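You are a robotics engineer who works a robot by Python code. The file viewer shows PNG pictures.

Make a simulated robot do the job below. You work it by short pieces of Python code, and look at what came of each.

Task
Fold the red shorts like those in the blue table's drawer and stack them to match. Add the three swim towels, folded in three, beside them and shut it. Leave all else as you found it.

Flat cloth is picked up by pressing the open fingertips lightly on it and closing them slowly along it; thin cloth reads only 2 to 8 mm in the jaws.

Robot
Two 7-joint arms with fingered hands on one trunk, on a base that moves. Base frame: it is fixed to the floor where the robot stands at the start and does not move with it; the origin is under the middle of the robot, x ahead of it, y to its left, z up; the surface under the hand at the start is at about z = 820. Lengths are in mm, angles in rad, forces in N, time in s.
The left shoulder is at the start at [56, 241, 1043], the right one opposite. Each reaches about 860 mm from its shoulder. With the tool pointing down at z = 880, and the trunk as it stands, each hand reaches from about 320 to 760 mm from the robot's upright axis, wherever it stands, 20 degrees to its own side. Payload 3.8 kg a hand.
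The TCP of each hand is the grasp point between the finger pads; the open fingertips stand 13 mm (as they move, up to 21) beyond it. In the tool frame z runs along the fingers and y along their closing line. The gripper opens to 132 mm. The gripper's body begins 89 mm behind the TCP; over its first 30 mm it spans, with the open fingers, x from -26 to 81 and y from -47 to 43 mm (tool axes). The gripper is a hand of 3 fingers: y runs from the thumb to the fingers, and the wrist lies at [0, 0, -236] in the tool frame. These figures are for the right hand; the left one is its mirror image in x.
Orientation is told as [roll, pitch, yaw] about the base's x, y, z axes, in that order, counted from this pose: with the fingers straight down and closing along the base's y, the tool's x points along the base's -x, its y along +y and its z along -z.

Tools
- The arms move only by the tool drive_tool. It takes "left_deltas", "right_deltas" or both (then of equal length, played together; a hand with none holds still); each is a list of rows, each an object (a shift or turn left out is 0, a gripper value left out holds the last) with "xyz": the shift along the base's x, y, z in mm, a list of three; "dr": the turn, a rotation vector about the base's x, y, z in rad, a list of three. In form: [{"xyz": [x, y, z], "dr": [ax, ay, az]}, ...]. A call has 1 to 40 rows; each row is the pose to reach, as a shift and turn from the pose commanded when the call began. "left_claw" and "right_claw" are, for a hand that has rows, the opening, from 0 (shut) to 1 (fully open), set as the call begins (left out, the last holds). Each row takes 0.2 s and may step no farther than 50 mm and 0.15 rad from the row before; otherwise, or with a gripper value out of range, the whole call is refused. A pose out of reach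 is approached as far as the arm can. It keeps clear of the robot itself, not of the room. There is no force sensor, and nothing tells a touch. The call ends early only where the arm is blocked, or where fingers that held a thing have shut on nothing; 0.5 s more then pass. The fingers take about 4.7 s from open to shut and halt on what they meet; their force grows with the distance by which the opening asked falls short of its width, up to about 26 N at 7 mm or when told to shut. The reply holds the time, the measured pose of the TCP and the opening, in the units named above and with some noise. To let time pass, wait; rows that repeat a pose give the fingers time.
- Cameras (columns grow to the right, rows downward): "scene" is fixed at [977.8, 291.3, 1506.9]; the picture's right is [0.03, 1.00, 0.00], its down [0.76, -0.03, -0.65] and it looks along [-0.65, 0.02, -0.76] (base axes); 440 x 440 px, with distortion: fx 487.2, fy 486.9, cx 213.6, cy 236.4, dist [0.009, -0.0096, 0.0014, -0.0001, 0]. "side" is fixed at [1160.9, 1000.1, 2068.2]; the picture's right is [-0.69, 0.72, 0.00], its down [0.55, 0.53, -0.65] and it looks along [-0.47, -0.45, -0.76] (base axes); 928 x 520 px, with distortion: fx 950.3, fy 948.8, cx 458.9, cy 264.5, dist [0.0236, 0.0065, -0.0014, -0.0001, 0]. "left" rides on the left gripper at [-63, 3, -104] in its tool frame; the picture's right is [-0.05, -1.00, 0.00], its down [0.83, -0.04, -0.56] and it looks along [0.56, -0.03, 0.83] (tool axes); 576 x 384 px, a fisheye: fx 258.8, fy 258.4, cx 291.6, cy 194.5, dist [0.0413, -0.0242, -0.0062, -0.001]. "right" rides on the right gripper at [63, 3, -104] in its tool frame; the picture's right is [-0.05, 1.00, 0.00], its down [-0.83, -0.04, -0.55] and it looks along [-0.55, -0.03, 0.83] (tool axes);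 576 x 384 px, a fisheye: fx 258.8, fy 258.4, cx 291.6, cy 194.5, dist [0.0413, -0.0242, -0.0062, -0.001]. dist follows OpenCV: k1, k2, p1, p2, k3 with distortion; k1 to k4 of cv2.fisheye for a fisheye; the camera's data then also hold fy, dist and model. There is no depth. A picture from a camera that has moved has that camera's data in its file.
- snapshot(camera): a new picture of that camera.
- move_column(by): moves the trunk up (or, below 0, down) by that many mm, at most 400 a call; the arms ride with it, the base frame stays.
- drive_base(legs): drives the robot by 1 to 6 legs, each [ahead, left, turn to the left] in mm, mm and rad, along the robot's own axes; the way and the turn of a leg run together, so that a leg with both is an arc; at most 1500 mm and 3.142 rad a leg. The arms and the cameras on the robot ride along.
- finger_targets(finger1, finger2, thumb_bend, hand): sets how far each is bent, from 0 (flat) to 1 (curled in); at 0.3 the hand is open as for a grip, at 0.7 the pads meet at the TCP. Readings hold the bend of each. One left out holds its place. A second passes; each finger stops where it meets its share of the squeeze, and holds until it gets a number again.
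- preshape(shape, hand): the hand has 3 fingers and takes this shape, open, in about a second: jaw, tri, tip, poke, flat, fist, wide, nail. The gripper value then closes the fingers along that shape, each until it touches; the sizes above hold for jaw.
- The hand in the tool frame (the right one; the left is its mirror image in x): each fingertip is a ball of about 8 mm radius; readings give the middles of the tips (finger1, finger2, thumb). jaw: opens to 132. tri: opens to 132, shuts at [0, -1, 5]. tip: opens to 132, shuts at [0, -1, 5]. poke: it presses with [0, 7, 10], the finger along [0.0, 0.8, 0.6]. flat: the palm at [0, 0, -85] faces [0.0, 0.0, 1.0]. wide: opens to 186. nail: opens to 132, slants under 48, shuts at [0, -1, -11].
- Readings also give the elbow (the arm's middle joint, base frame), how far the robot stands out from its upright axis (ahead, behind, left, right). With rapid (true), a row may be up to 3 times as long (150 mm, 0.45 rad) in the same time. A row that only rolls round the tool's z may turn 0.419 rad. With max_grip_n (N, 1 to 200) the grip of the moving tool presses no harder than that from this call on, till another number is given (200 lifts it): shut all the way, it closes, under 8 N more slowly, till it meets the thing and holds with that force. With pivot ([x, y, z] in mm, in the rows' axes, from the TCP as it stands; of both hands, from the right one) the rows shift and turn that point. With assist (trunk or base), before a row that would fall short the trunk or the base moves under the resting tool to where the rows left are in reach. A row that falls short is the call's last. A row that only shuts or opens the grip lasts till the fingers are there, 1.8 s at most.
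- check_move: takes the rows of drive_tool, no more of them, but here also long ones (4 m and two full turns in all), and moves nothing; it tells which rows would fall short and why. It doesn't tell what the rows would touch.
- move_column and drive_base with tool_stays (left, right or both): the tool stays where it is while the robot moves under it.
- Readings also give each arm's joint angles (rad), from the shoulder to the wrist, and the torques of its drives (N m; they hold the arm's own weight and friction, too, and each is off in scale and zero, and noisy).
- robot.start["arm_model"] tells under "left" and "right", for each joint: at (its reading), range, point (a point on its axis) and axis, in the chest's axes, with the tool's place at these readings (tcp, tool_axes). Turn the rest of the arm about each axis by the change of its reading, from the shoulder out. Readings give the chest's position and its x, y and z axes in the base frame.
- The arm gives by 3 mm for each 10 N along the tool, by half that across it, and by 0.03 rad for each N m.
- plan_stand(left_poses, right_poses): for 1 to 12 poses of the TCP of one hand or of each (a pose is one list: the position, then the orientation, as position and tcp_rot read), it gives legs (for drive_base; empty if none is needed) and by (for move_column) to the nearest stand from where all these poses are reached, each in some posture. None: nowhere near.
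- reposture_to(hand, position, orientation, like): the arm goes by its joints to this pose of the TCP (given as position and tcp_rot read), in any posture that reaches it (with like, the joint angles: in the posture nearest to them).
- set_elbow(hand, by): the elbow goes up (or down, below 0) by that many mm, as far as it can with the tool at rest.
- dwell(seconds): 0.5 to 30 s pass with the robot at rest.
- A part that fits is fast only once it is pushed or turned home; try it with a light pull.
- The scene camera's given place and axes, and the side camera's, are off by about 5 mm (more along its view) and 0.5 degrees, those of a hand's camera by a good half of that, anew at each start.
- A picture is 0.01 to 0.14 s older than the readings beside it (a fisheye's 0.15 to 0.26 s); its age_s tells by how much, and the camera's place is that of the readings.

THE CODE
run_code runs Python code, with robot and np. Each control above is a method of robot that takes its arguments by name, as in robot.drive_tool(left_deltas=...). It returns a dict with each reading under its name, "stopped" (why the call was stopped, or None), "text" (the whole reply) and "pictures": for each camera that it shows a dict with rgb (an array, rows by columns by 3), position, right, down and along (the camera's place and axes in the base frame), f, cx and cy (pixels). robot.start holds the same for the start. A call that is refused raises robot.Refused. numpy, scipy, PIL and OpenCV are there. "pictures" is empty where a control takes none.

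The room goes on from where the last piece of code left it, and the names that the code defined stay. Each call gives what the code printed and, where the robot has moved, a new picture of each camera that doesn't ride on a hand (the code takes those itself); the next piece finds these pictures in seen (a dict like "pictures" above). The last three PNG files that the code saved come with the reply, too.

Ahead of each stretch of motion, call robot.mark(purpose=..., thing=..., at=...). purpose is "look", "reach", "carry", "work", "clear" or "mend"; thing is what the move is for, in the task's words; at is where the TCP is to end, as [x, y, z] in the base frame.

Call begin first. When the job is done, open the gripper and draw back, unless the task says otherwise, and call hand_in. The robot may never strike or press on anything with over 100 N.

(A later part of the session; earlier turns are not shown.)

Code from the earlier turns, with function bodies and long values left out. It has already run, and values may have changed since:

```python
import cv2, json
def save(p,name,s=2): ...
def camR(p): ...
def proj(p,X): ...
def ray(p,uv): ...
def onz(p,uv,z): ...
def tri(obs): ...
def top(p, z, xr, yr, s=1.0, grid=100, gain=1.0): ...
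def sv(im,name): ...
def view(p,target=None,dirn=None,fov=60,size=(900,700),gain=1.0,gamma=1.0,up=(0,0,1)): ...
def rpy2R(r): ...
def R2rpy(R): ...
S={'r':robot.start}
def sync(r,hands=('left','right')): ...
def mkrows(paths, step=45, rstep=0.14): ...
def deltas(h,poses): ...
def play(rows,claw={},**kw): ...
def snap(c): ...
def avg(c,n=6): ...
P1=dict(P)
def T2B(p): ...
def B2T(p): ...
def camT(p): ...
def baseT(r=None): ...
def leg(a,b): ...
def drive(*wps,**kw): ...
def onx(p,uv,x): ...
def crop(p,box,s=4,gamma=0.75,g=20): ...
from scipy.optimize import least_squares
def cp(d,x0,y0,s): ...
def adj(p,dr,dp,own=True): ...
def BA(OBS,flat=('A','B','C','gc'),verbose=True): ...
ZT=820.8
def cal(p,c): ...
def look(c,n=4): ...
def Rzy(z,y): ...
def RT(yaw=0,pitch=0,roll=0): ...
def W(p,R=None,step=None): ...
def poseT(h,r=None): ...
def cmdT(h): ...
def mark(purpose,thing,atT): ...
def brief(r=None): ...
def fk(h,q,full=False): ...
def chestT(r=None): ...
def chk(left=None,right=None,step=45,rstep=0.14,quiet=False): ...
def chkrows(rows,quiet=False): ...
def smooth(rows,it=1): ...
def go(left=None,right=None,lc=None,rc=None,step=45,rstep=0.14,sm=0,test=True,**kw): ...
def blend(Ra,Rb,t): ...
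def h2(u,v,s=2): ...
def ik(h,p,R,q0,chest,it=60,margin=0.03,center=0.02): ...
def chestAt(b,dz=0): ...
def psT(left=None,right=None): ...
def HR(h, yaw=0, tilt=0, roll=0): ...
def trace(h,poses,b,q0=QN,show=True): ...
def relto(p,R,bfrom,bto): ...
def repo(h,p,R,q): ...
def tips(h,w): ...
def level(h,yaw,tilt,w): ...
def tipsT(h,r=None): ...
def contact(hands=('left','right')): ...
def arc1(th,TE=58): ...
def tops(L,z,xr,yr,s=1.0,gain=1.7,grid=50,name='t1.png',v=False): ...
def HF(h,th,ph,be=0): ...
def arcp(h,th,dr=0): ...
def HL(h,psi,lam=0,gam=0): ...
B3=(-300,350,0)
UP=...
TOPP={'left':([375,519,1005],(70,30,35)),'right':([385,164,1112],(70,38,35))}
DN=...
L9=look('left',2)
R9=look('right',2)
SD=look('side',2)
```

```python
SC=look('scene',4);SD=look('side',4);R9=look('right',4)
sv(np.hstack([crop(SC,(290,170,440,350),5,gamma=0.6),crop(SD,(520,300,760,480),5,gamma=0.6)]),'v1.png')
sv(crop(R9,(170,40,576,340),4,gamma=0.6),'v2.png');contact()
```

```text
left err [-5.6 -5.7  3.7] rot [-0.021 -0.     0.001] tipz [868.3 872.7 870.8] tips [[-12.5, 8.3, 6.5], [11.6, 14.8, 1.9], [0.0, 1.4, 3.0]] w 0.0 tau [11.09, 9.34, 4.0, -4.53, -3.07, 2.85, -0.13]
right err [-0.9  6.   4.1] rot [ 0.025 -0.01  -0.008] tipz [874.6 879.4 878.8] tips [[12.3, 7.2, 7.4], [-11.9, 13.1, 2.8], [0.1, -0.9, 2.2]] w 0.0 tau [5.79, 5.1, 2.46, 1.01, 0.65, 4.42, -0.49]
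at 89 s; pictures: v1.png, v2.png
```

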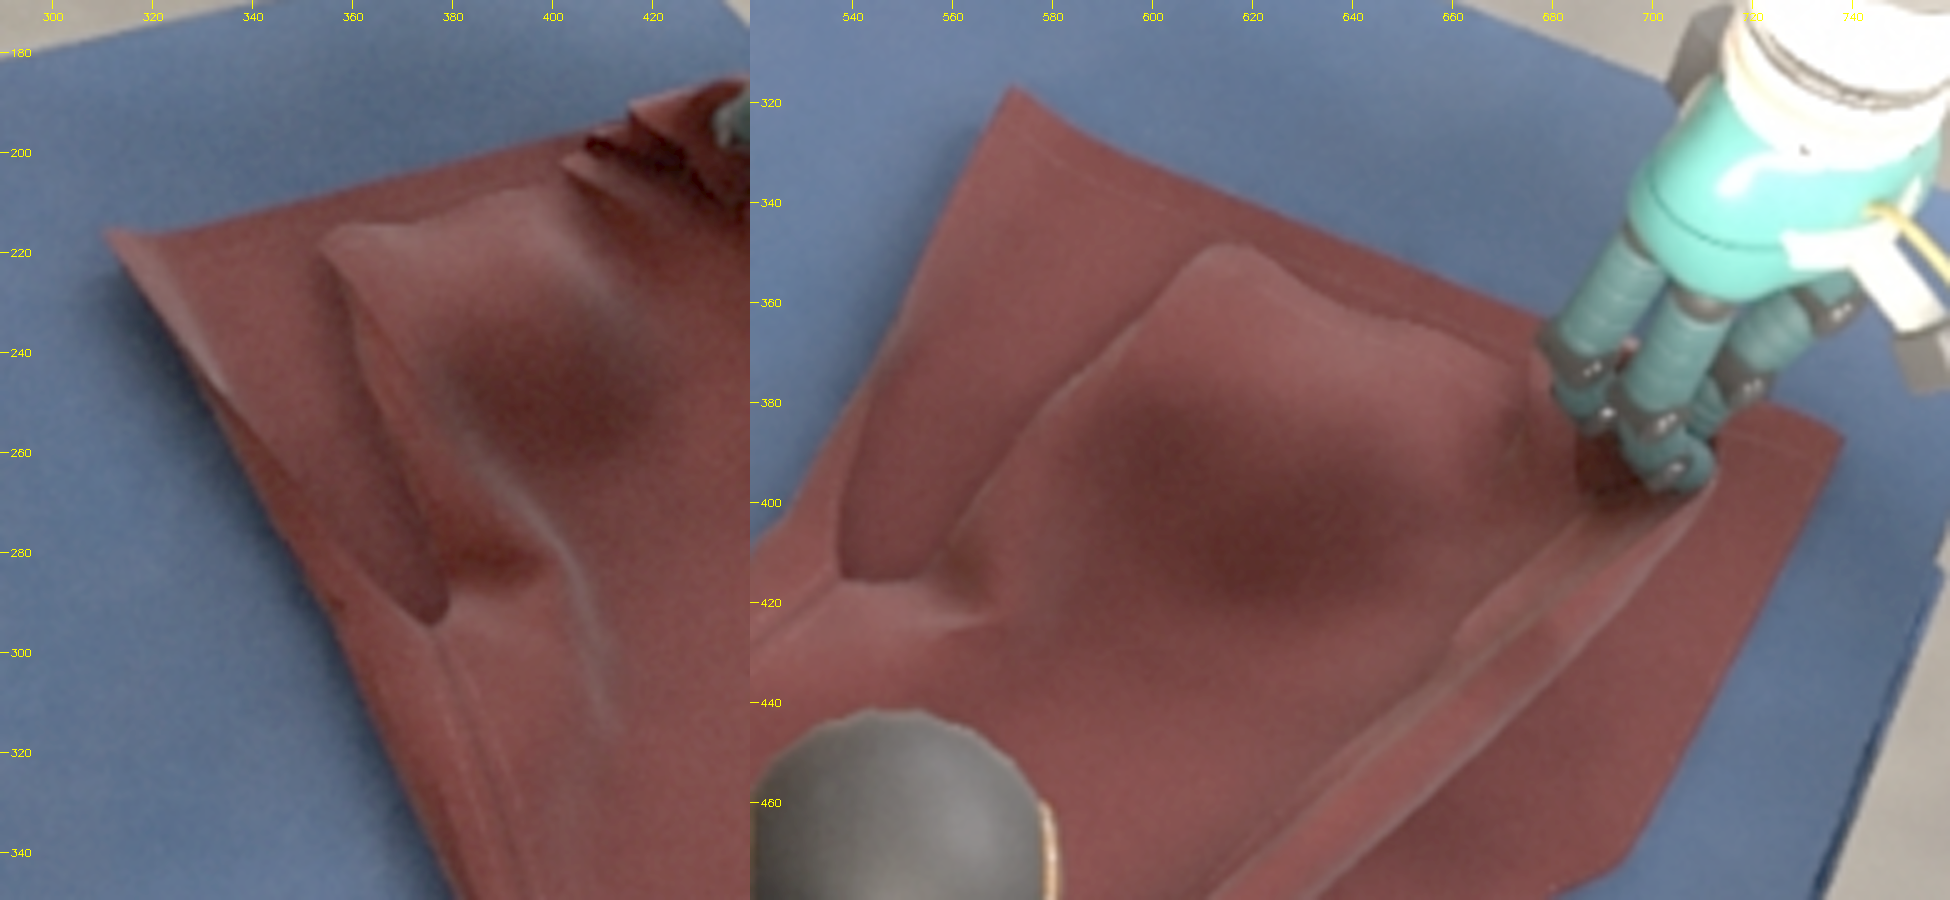

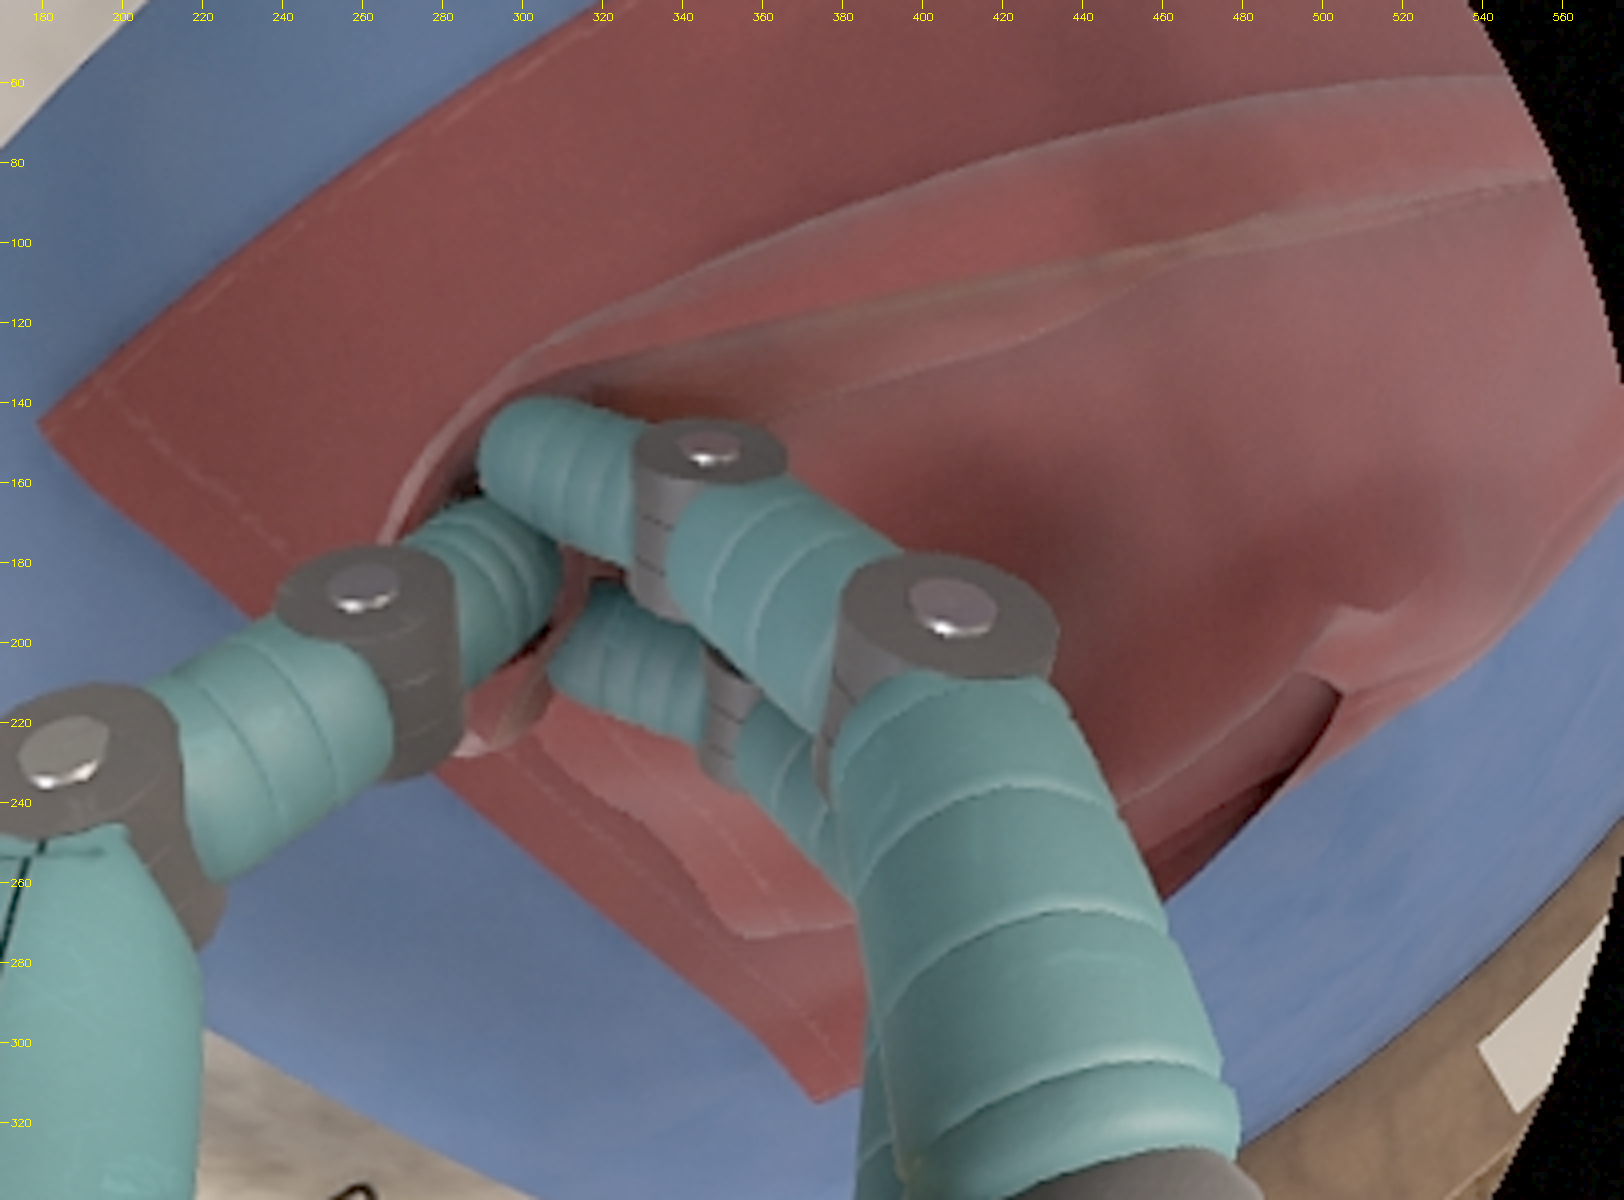

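```python
Rl=HL('left',130,4,60);Rr=HL('right',135,4,60)
mark('work','red shorts',[80,166,852])
r=go(left=[W([192,508,850],Rl,15)],right=[W([80,168,852],Rr,15)])
mark('clear','red shorts',[130,120,1030])
r=play({'left':[W([192,508,850+2*i],Rl) for i in range(1,8)],'right':[W([80,168,852+2*i],Rr) for i in range(1,8)]},{'left':0.4,'right':0.4})
r=go(left=[W([192,515,920],HL('left',122,4,60)),W([200,560,1020],HL('left',90,10,60))],right=[W([80,165,920],HL('right',125,4,60)),W([130,110,1030],HL('right',90,10,60))],sm=1);brief()
L9=look('left',2);R9=look('right',2);SD=look('side',2);save(L9,'l.png');save(R9,'r.png')
tops([SD,L9,R9],828,(-40,440),(40,640),1.0)
```

```text
t 93.3 stopped None baseT [-3.00541e+02  3.51080e+02  1.00000e-03] trunk [-345.0, 137.0] out [560.0, 280.0, 540.0, 570.0]
left [ 196.2  560.4 1022.2] z [ 0.09 -0.16 -0.98] y [1.   0.01 0.09] w 53.1 bend [0.54, 0.54, 0.54] q [2.311, 1.428, -1.278, 1.812, -1.141, 1.648, -2.171] elb [  -9.  816. 1168.]
right [ 125.8  110.2 1032.6] z [ 0.09  0.16 -0.98] y [ 1.   -0.01  0.09] w 52.9 bend [0.54, 0.54, 0.54] q [2.374, 1.639, -1.271, 2.033, -1.033, 1.663, -2.135] elb [ -67. -152. 1170.]
at 93 s; pictures: scene, side, l.png, r.png, t1.png
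```

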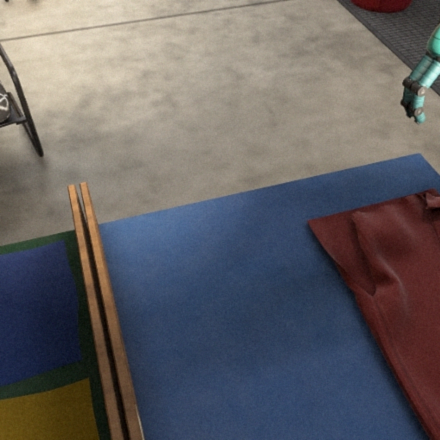

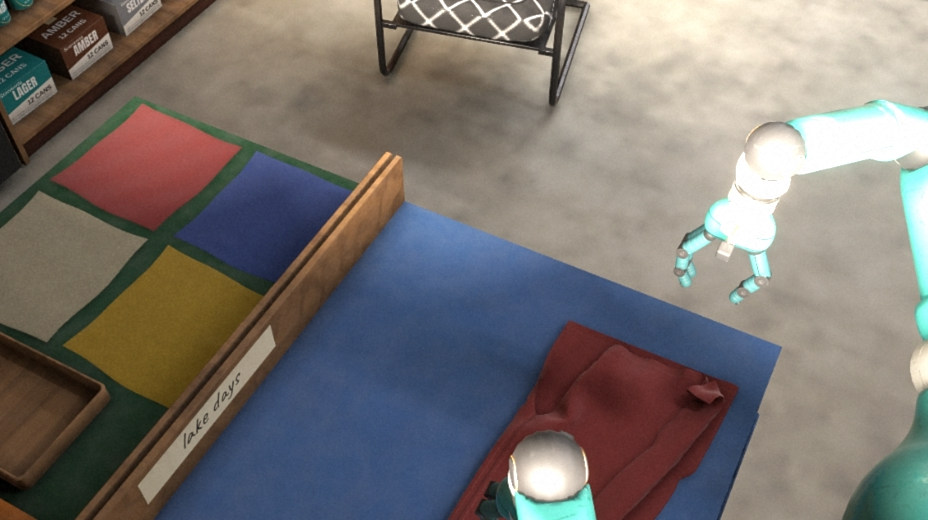

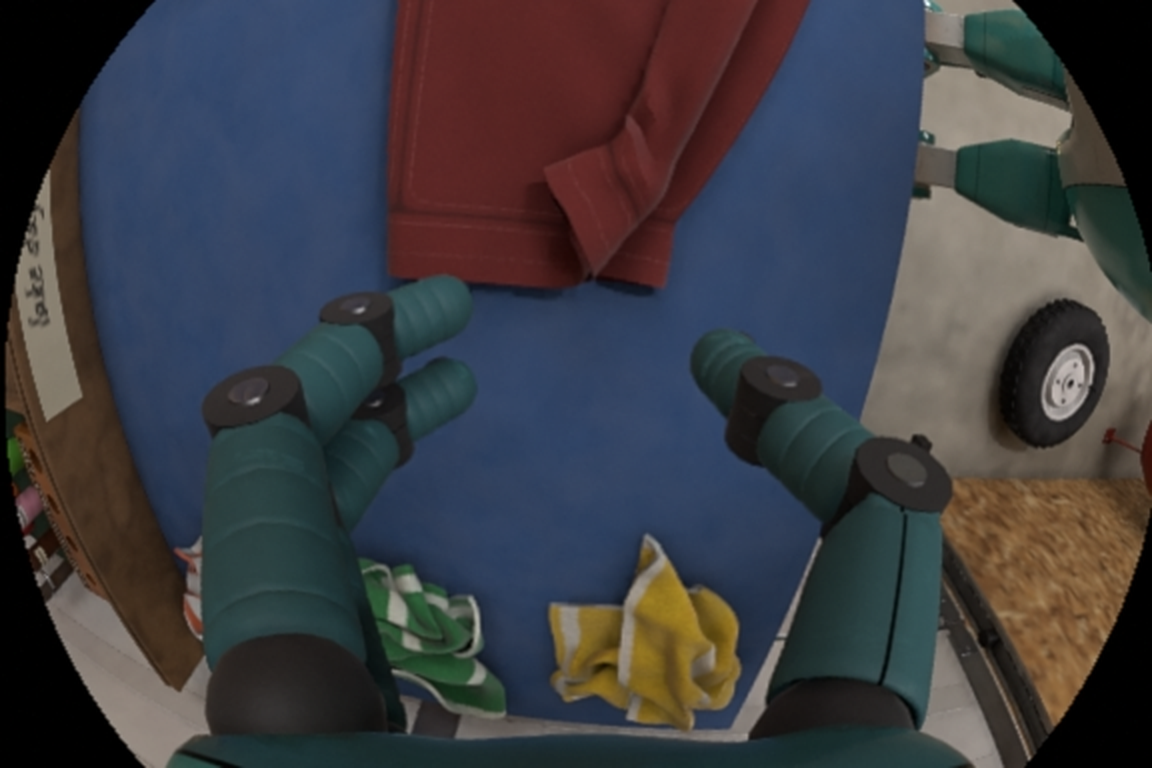

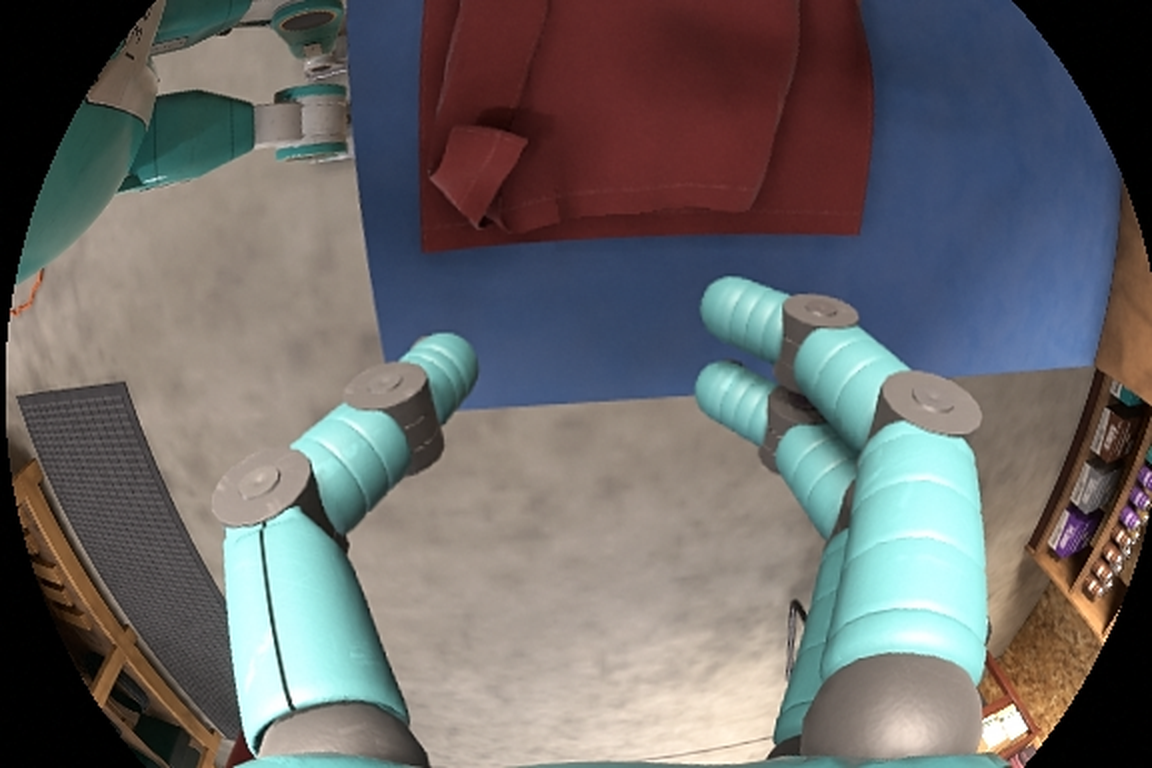

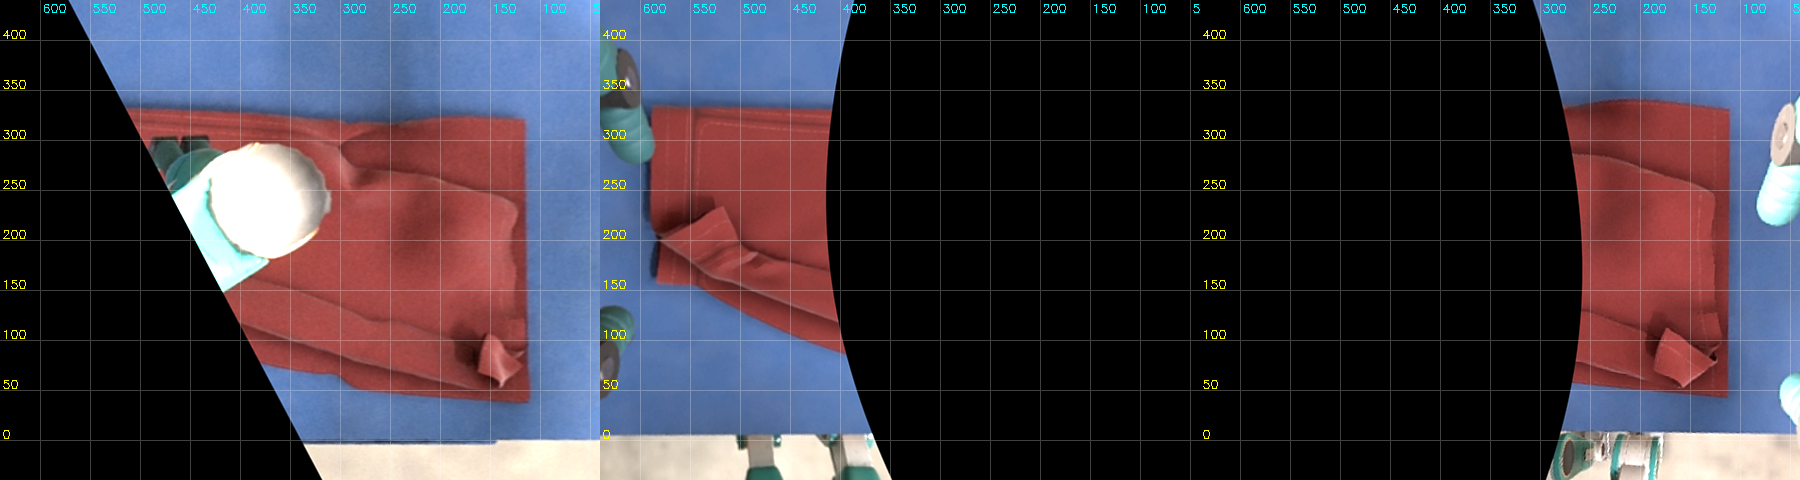

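```python
SC=look('scene',6);SD=look('side',6);R9=look('right',6);L9=look('left',6)
sv(np.hstack([crop(SC,(370,170,440,260),9,gamma=0.6),crop(SD,(660,350,760,440),9,gamma=0.6)]),'v1.png')
sv(crop(R9,(195,0,320,135),8,gamma=0.6),'v2.png');sv(crop(L9,(240,0,390,160),7,gamma=0.6),'v3.png')
```

```text
at 93 s; pictures: v1.png, v2.png, v3.png
```

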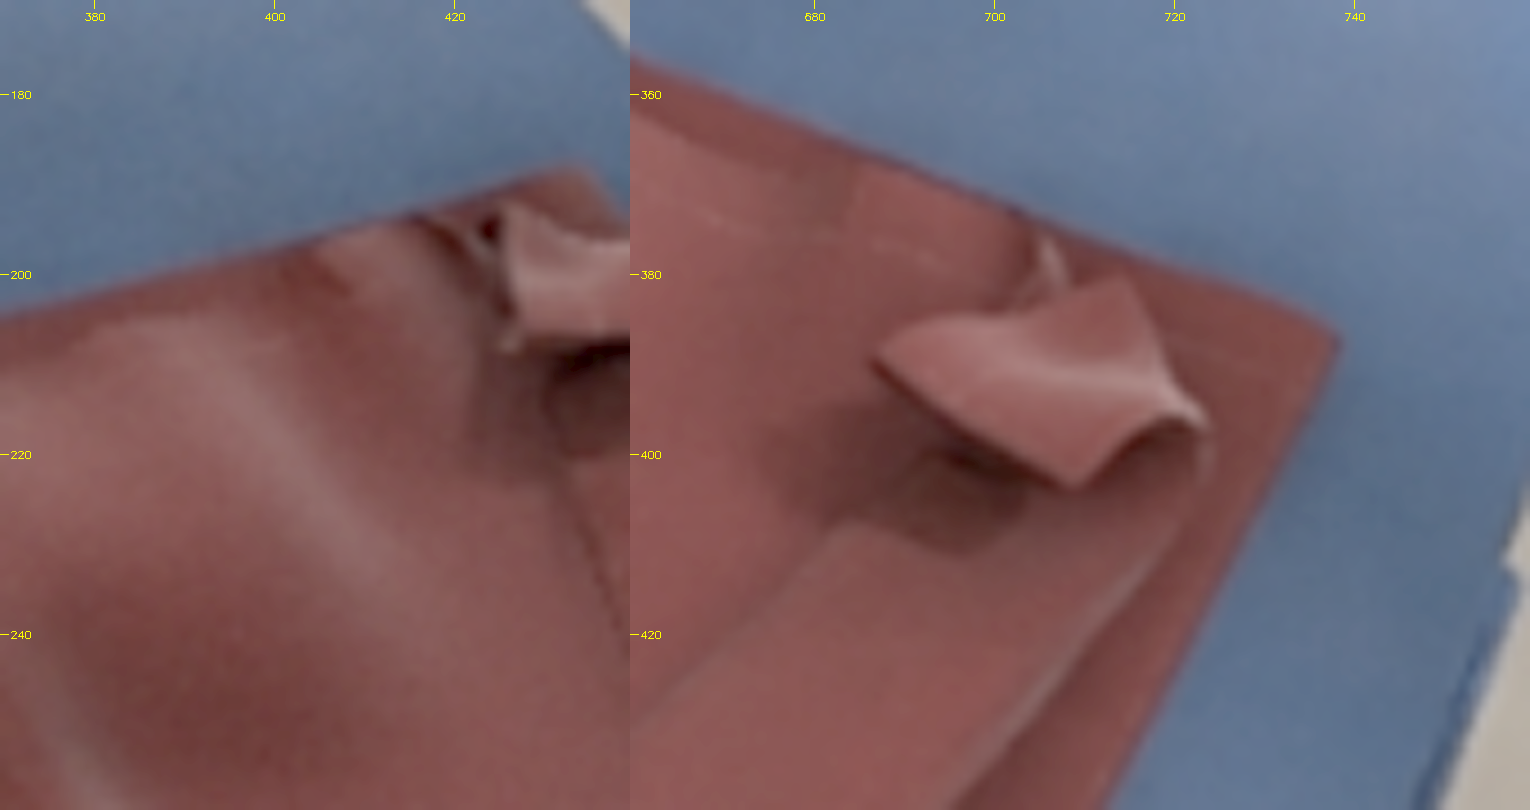

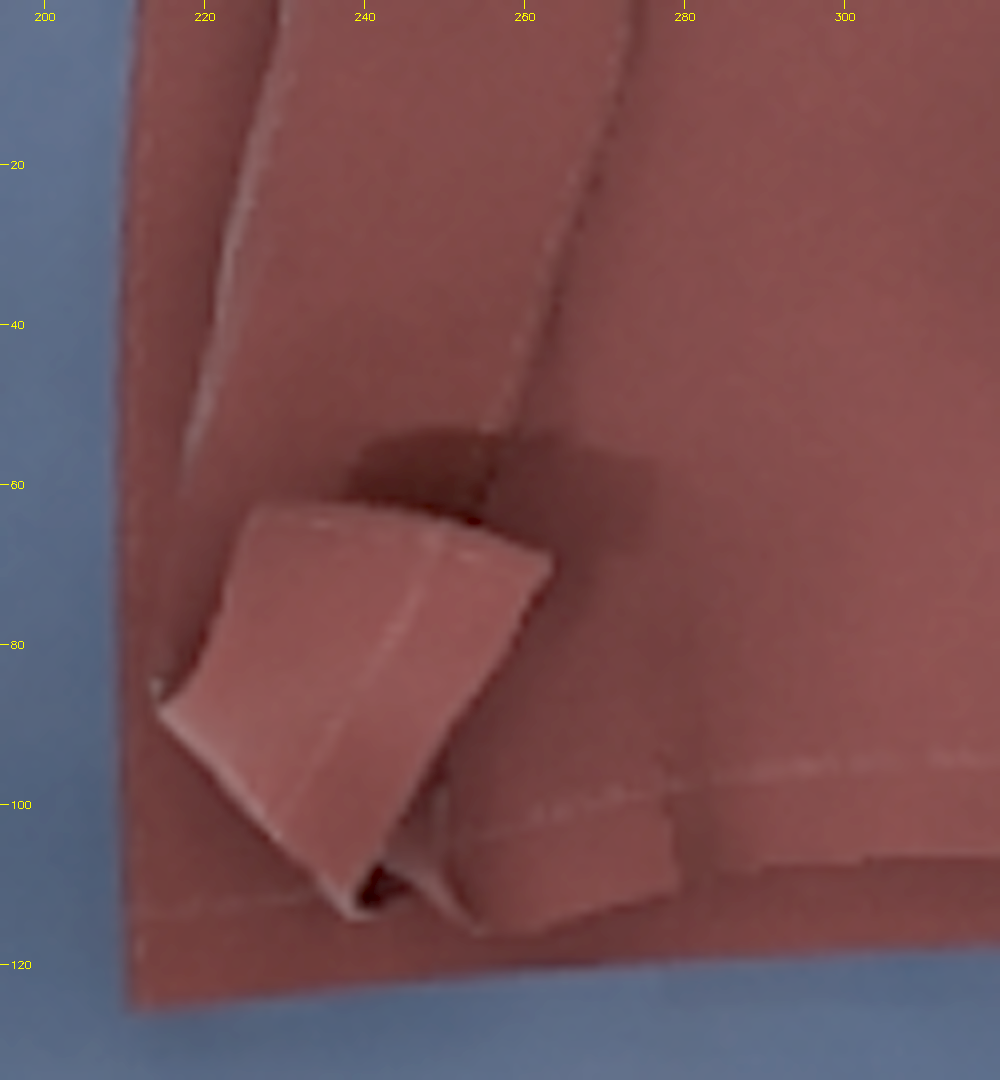

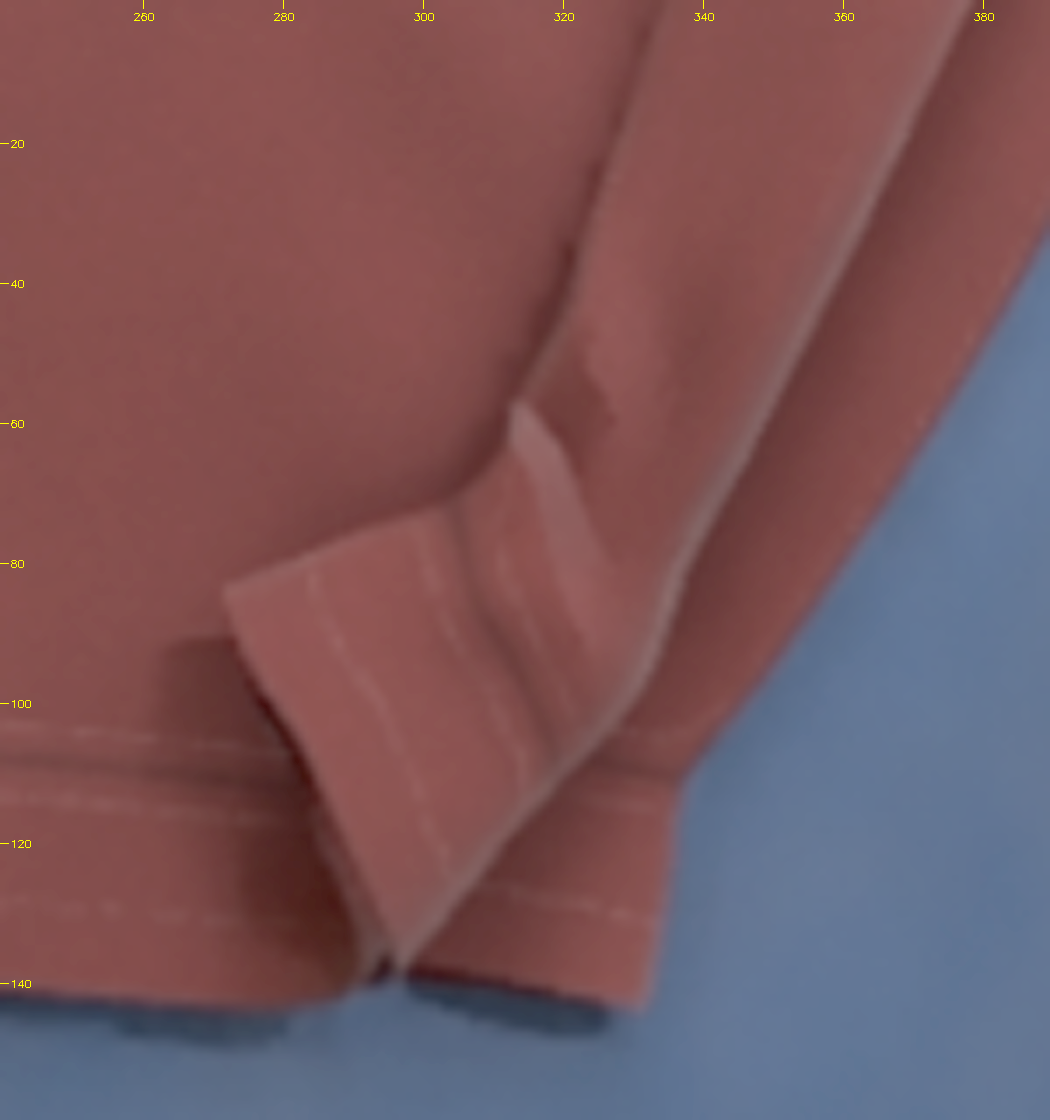

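```python
from scipy.ndimage import map_coordinates
TW,TL=698.,1098.
def blueness(p):
    im=p['rgb'].astype(float)+3;return (im[...,2]-np.maximum(im[...,0],im[...,1]*1.08))/im.sum(2)
def reg(p,show=None,verbose=True,prior=(8,5)):
    B=cv2.GaussianBlur(blueness(p),(0,0),0.7);H,Wd=B.shape
    lines=[((0,0),(0,TL),(1,0)),((0,0),(TW,0),(0,1)),((TW,0),(TW,TL),(-1,0)),((0,TL),(TW,TL),(0,-1))]
    x=np.zeros(6)
    for rng in (11,4):
        q=adj(p,x[:3]*1e-3,x[3:]);D=[]
        for a,b,n in lines:
            for t in np.linspace(0.01,0.99,90):
                X=np.r_[np.array(a)+(np.array(b)-a)*t,ZT];dv=np.r_[(np.array(b)-a)/np.hypot(*(np.array(b)-a)),0]
                u,u2,ui=proj(q,[X,X+dv*2,X+np.r_[n,0]*3])
                if not(12<u[0]<Wd-12 and 12<u[1]<H-12):continue
                if p['model']=='fisheye' and np.hypot(u[0]-p['cx'],u[1]-p['cy'])>270:continue
                tg=(u2-u)/np.linalg.norm(u2-u);nn=np.array([-tg[1],tg[0]]);nn*=np.sign(nn@(ui-u))
                s=np.arange(-rng-3,rng+3.01,0.25);pr=map_coordinates(B,[u[1]+s*nn[1],u[0]+s*nn[0]],order=1,mode='nearest')
                g=np.gradient(pr);i=12+np.argmax(g[12:-12]);hi=pr[i+8:i+13].mean();lo=pr[i-12:i-7].mean()
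                if hi>0.07 and lo<0.0 and lo>-0.24:
                    k=np.argmin(np.abs(pr[i-6:i+7]-(hi+lo)/2))+i-6;c=p['rgb'][int(round(u[1]+s[i-10]*nn[1])),int(round(u[0]+s[i-10]*nn[0]))].astype(int)
                    if c[0]>=c[1]-4: D.append((X,nn,u+s[k]*nn))
        if len(D)<8: print('reg: too few');return p
        Xs=np.array([d[0] for d in D]);N=np.array([d[1] for d in D]);U=np.array([d[2] for d in D])
        f=lambda x:np.r_[((proj(adj(p,x[:3]*1e-3,x[3:]),Xs)-U)*N).sum(1)/0.8,x[:3]/prior[0],x[3:]/prior[1]]
        x=least_squares(f,x,loss='soft_l1').x
    q=adj(p,x[:3]*1e-3,x[3:]);q['raw']=p
    if verbose: print('reg n',len(D),'rms',np.median(np.abs(f(x)[:-6]*0.8)).round(2),'rot',(x[:3]@camR(p)).round(1),'shift',(q['position']-p['position']).round(1))
    if show:
        im=cv2.resize(p['rgb'],None,fx=2,fy=2)
        for u in U: cv2.circle(im,(int(u[0]*2+1),int(u[1]*2+1)),2,(255,255,0),-1)
        sv(im,show)
    return q
def told(q,X):
    # where the arm reckons the true point X to be, from a registered picture
    p=q['raw'];return (np.array(X,float)-q['position'])@camR(q).T@camR(p)+p['position']
R9r=reg(R9,'v1.png');L9r=reg(L9,'v2.png');SDr=reg(SD,prior=(3,3));SCr=reg(SC,prior=(3,3))
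for n,a,b in (('c0',(263.5,70),(686.5,389.5)),('c1',(225.5,63),(709,403.5)),('c2',(214,88),(723.5,397)),('c3',(238,114),(714.5,380)),('E',(210.5,126),(738.5,387))):
    X,e=tri([(R9r,a),(SDr,b)]);print(n,X.round(1),np.round(e,1),told(R9r,X).round(1))
print(tri([(R9r,(263.5,70)),(SDr,(686.5,389.5)),(SCr,(425.5,208.5))]))
for z in (830,840,850): print(z,onz(L9r,[(271.5,84),(297,138),(312.5,57)],z).round(0).tolist(),told(L9r,onz(L9r,[(271.5,84)],z)).round(0))
```

```text
reg n 77 rms 0.19 rot [  5.3 -15.  -17.5] shift [-0.1  1.8 -0.4]
reg n 110 rms 0.02 rot [-2.6 -3.1  3.5] shift [-0.1  4.9  0.6]
reg n 153 rms 0.05 rot [ 1.4 -2.8  0.8] shift [ 6.  -2.3 -5.5]
reg n 95 rms 0.03 rot [-0.2 -1.1 -0.9] shift [0.6 0.4 0.2]
c0 [108.1 171.7 854.2] [0.5 0.5] [112.8 171.6 854.6]
c1 [ 69.6 182.7 859. ] [0.3 0.3] [ 74.5 183.3 858.8]
c2 [ 54.  157.2 852.9] [0.6 0.6] [ 58.5 158.1 852.3]
c3 [ 75.8 124.2 838.8] [0.3 0.3] [ 79.9 124.8 838.4]
E [ 39.3 111.8 828.9] [0.7 0.7] [ 43.4 113.1 827.8]
(array([108.34110576, 171.26758093, 851.35002845]), [0.6920443602832139, 1.516487652486594, 1.042361406743474])
830 [[233.0, 523.0, 830.0], [199.0, 586.0, 830.0], [188.0, 489.0, 830.0]] [[234. 518. 830.]]
840 [[231.0, 523.0, 840.0], [198.0, 584.0, 840.0], [188.0, 490.0, 840.0]] [[232. 518. 840.]]
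850 [[230.0, 523.0, 850.0], [198.0, 582.0, 850.0], [188.0, 491.0, 850.0]] [[231. 517. 850.]]
at 93 s; pictures: v1.png, v2.png
```

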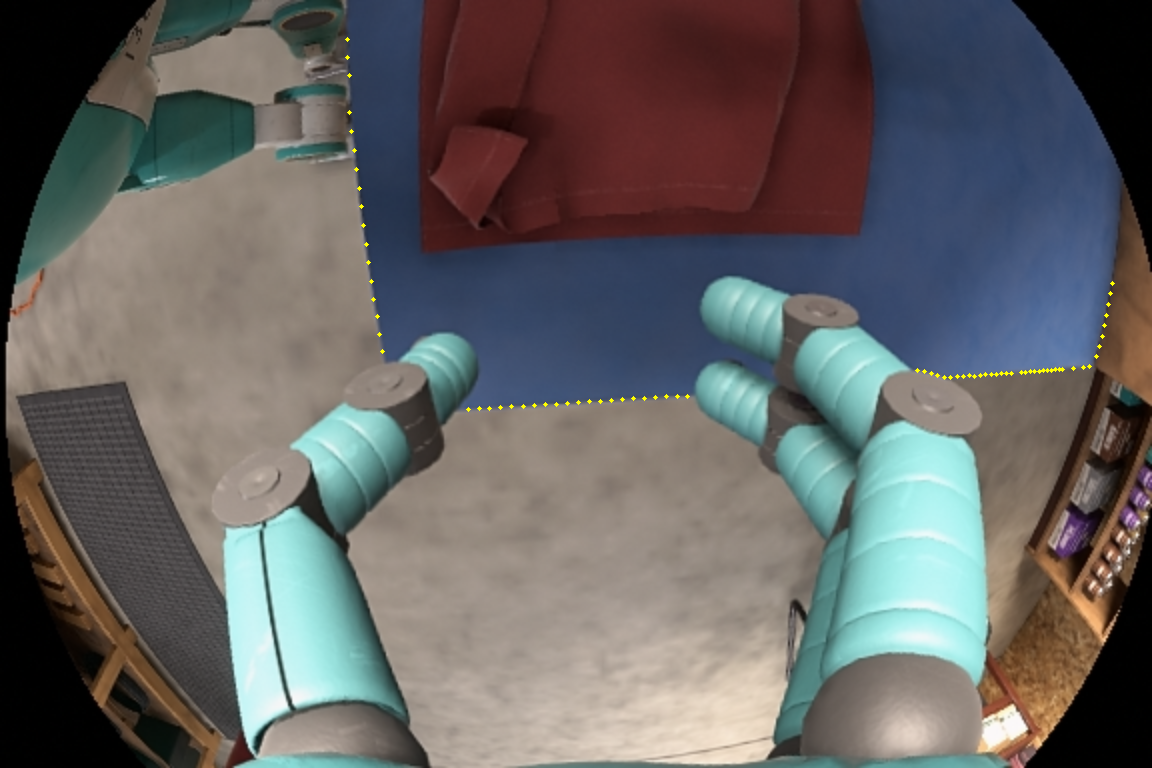

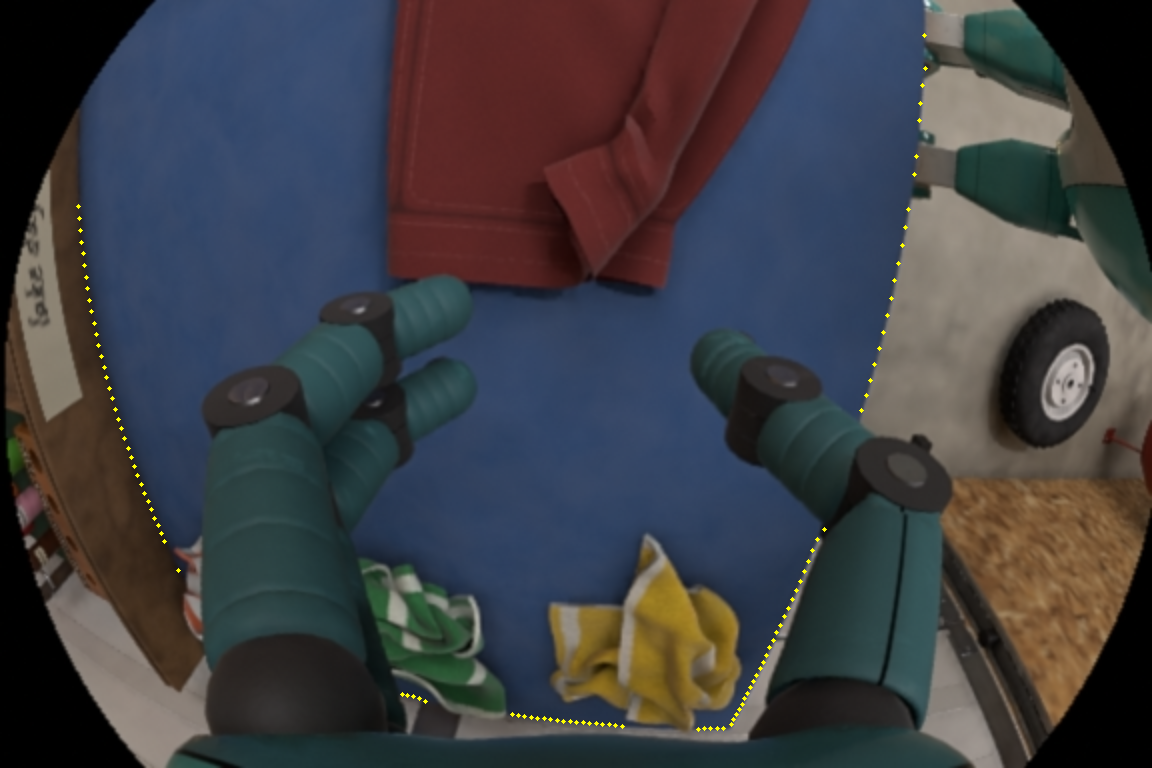

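```python
for c,p0 in (('side',P1['side']),('scene',P1['scene'])):
    q=reg(cal(p0,c),prior=(3,3));globals()['FIX_'+c]={k:q[k] for k in ('position','right','down','along')}
def fix(c,n=3):
    p=cal(avg(c,n),c);p.update(globals()['FIX_'+c]);return p
RGr=HL('right',120,28,210);RGl=HL('left',110,28,200)
print(RGr.round(2),RGl.round(2))
trace('right',[([95,160,915],RGr),([92,160,850],RGr)],baseT(),q0=S['r']['right_joint angles'])
trace('left',[([212,526,905],RGl),([208,527,845],RGl)],baseT(),q0=S['r']['left_joint angles'])
mark('mend','red shorts',[95,160,915])
r=go(left=[W([212,526,905],RGl)],right=[W([95,160,915],RGr)],lc=0.5,rc=0.55,step=25);brief()
L10=look('left',3);R10=look('right',3);save(L10,'l.png');save(R10,'r.png')
```

```text
reg n 134 rms 0.04 rot [ 0.4 -0.4 -0.6] shift [-0.4 -0.4 -1. ]
reg n 93 rms 0.02 rot [-0.1 -0.4  0. ] shift [0.7 0.4 0.4]
[[-0.5   0.76 -0.41]
 [ 0.87  0.44 -0.23]
 [-0.   -0.47 -0.88]] [[ 0.34  0.83 -0.44]
 [ 0.94 -0.3   0.16]
 [ 0.   -0.47 -0.88]]
   right [ 95 160 915] [ 2.26  1.16 -1.5   1.89 -0.98  1.87 -2.43] 0.1 0.0
   right [ 92 160 850] [ 2.18  1.14 -1.59  1.93 -1.08  1.73 -2.44] 0.0 0.0
   left [212 526 905] [ 2.23  0.92 -1.55  1.29 -1.06  1.94 -2.61] 0.1 0.001
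   left [208 527 845] [ 2.17  0.91 -1.64  1.34 -1.08  1.81 -2.62] 0.1 0.0
t 95.5 stopped None baseT [-3.00541e+02  3.51080e+02  1.00000e-03] trunk [-345.0, 137.0] out [670.0, 280.0, 420.0, 470.0]
left [208.7 525.9 907.7] z [-0.44  0.16 -0.89] y [ 0.83 -0.3  -0.46] w 65.1 bend [0.5, 0.5, 0.5] q [2.222, 0.923, -1.557, 1.3, -1.061, 1.934, -2.613] elb [  92.  691. 1127.]
right [ 91.3 160.1 918. ] z [-0.41 -0.23 -0.88] y [ 0.77  0.44 -0.47] w 72.5 bend [0.48, 0.48, 0.48] q [2.215, 1.154, -1.456, 1.894, -0.991, 1.874, -2.414] elb [  56.  -54. 1138.]
at 96 s; pictures: scene, side, l.png, r.png
```

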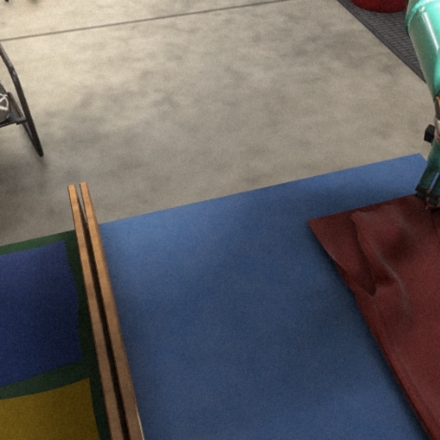

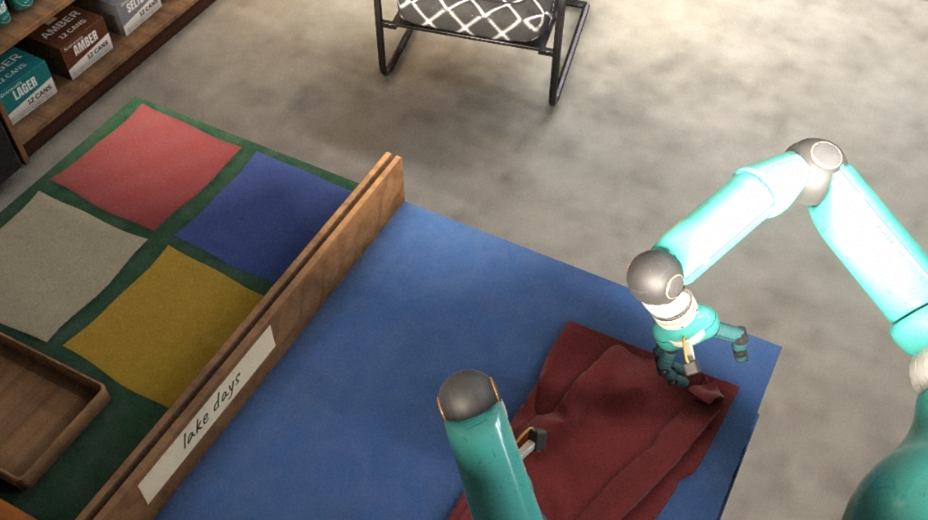

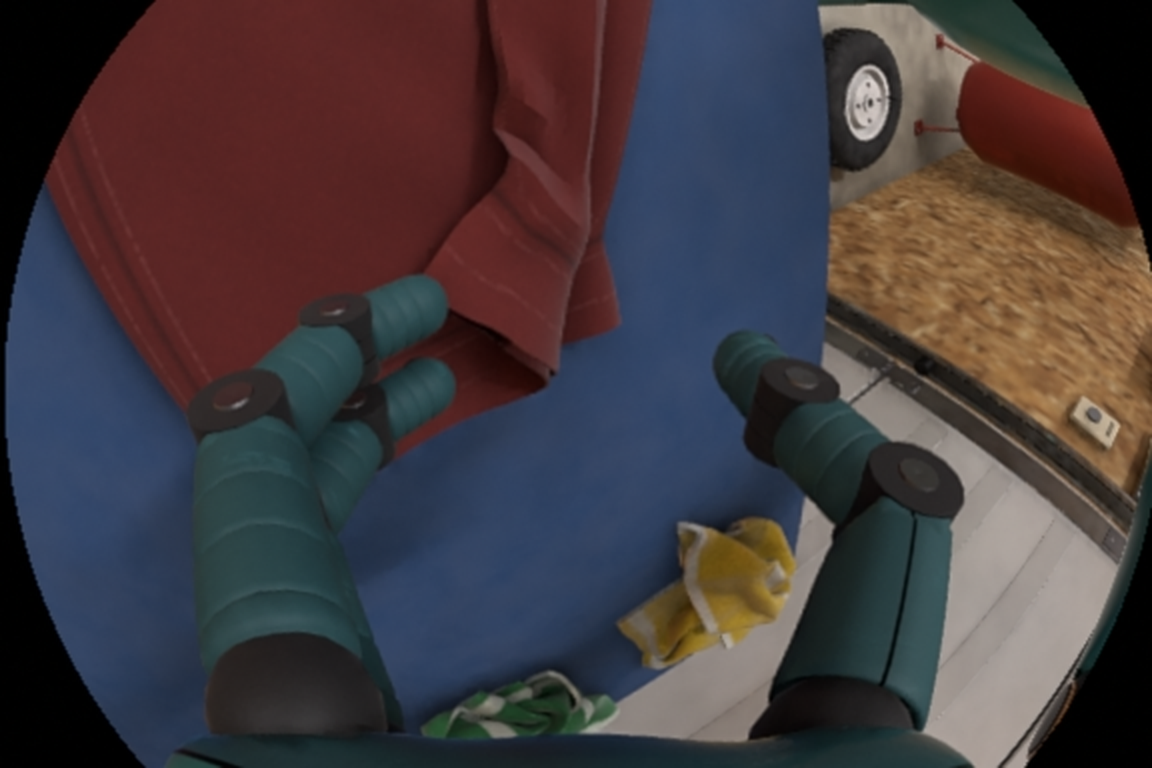

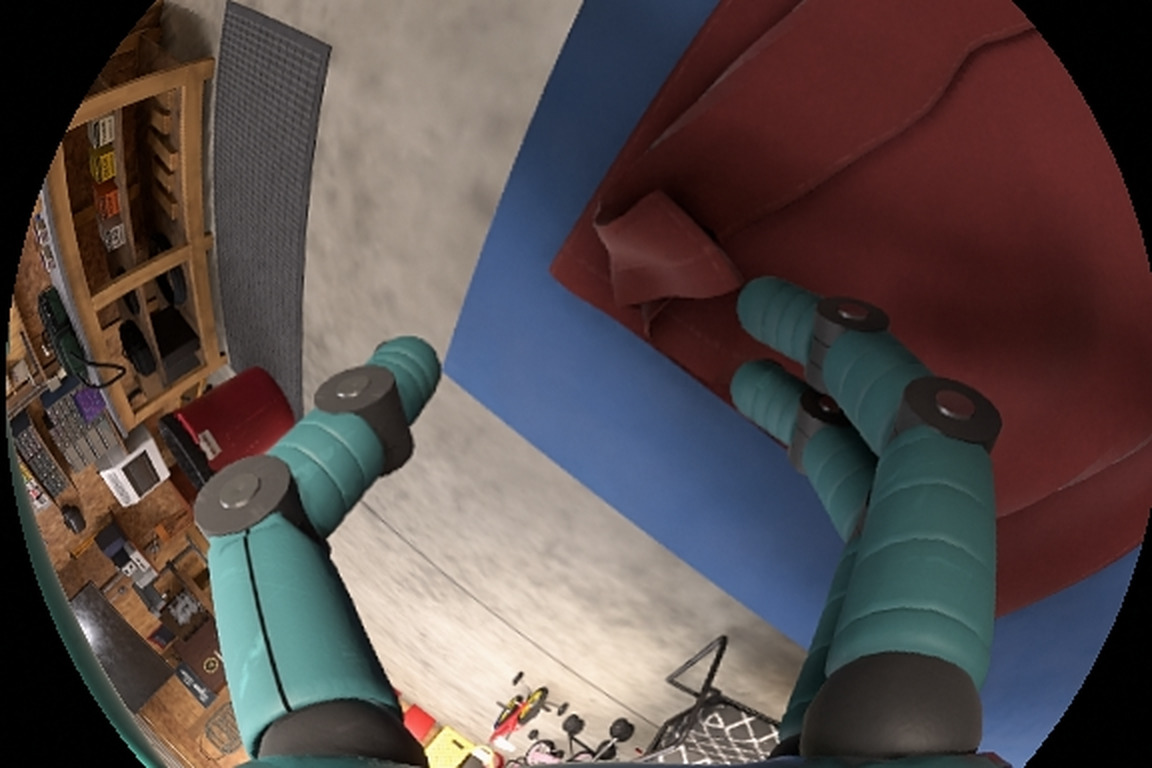

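```python
sync(S['r'])
L10r=reg(L10);R10r=reg(R10)
for n,a,b in (('vertex',(297,138),(276.5,187.5)),('kink',(312.5,57),(247,66)),('band',(304,71),(248,92)),('stitch',(283.5,79.5),(221.5,122)),('corner',(271.5,84),(209.5,140)),('bottomcorner',(331.5,143.5),(310,161.5))):
    X,e=tri([(L9r,a),(L10r,b)]);print(n,X.round(1),np.round(e,1),told(L10r,X).round(1),tri([(L9,a),(L10,b)])[0].round(1))
for n,a,b in (('c0',(263.5,70),(372.5,141)),('c1',(225.5,63),(330,95)),('c2',(214,88),(297.5,113)),('c3',(238,114),(308,152)),('E',(210.5,126),(275,135.5))):
    X,e=tri([(R9r,a),(R10r,b)]);print(n,X.round(1),np.round(e,1),told(R10r,X).round(1),tri([(R9,a),(R10,b)])[0].round(1))
sv(crop(L10,(180,40,330,220),6,gamma=0.6),'v1.png')
```

```text
reg n 35 rms 0.24 rot [-9.  -0.8 -8.4] shift [-0.3 -0.   0.3]
reg n 54 rms 0.04 rot [ 2.8 -5.4  0.3] shift [-2.4 -0.9  2.2]
vertex [197.4 582.9 844. ] [0.9 0.9] [199.  581.8 842.5] [199.1 576.8 847.8]
kink [186.1 487.7 833.4] [2.1 2.1] [186.8 486.6 832.7] [188.2 483.8 841.4]
band [193.4 504.2 837.9] [3.2 3.2] [194.2 503.1 837.1] [195.2 499.7 845.2]
stitch [216.6 516.3 834.5] [2.2 2.2] [217.5 514.9 833.5] [217.6 511.2 842. ]
corner [229.4 522.3 838.7] [2.1 2.1] [230.5 520.9 837.7] [230.  516.9 845.9]
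bottomcorner [155.3 589.7 826.5] [1.1 1.1] [156.9 588.8 824.8] [158.  583.7 830.3]
c0 [108.3 171.6 855.7] [0.4 0.4] [111.5 172.9 853.4] [112.3 171.8 850.5]
c1 [ 70.5 182.3 861.9] [0.7 0.7] [ 73.7 183.5 859.5] [ 74.2 183.2 858.6]
c2 [ 55.8 156.9 857. ] [1.4 1.4] [ 59.  158.1 854.4] [ 59.2 157.8 853.7]
c3 [ 74.7 124.1 838.4] [0.7 0.7] [ 78.1 125.4 835.8] [ 78.1 124.3 834.1]
E [ 39.4 111.5 829.2] [0.7 0.7] [ 42.8 112.8 826.3] [ 42.8 112.5 825.8]
at 96 s; pictures: v1.png
```

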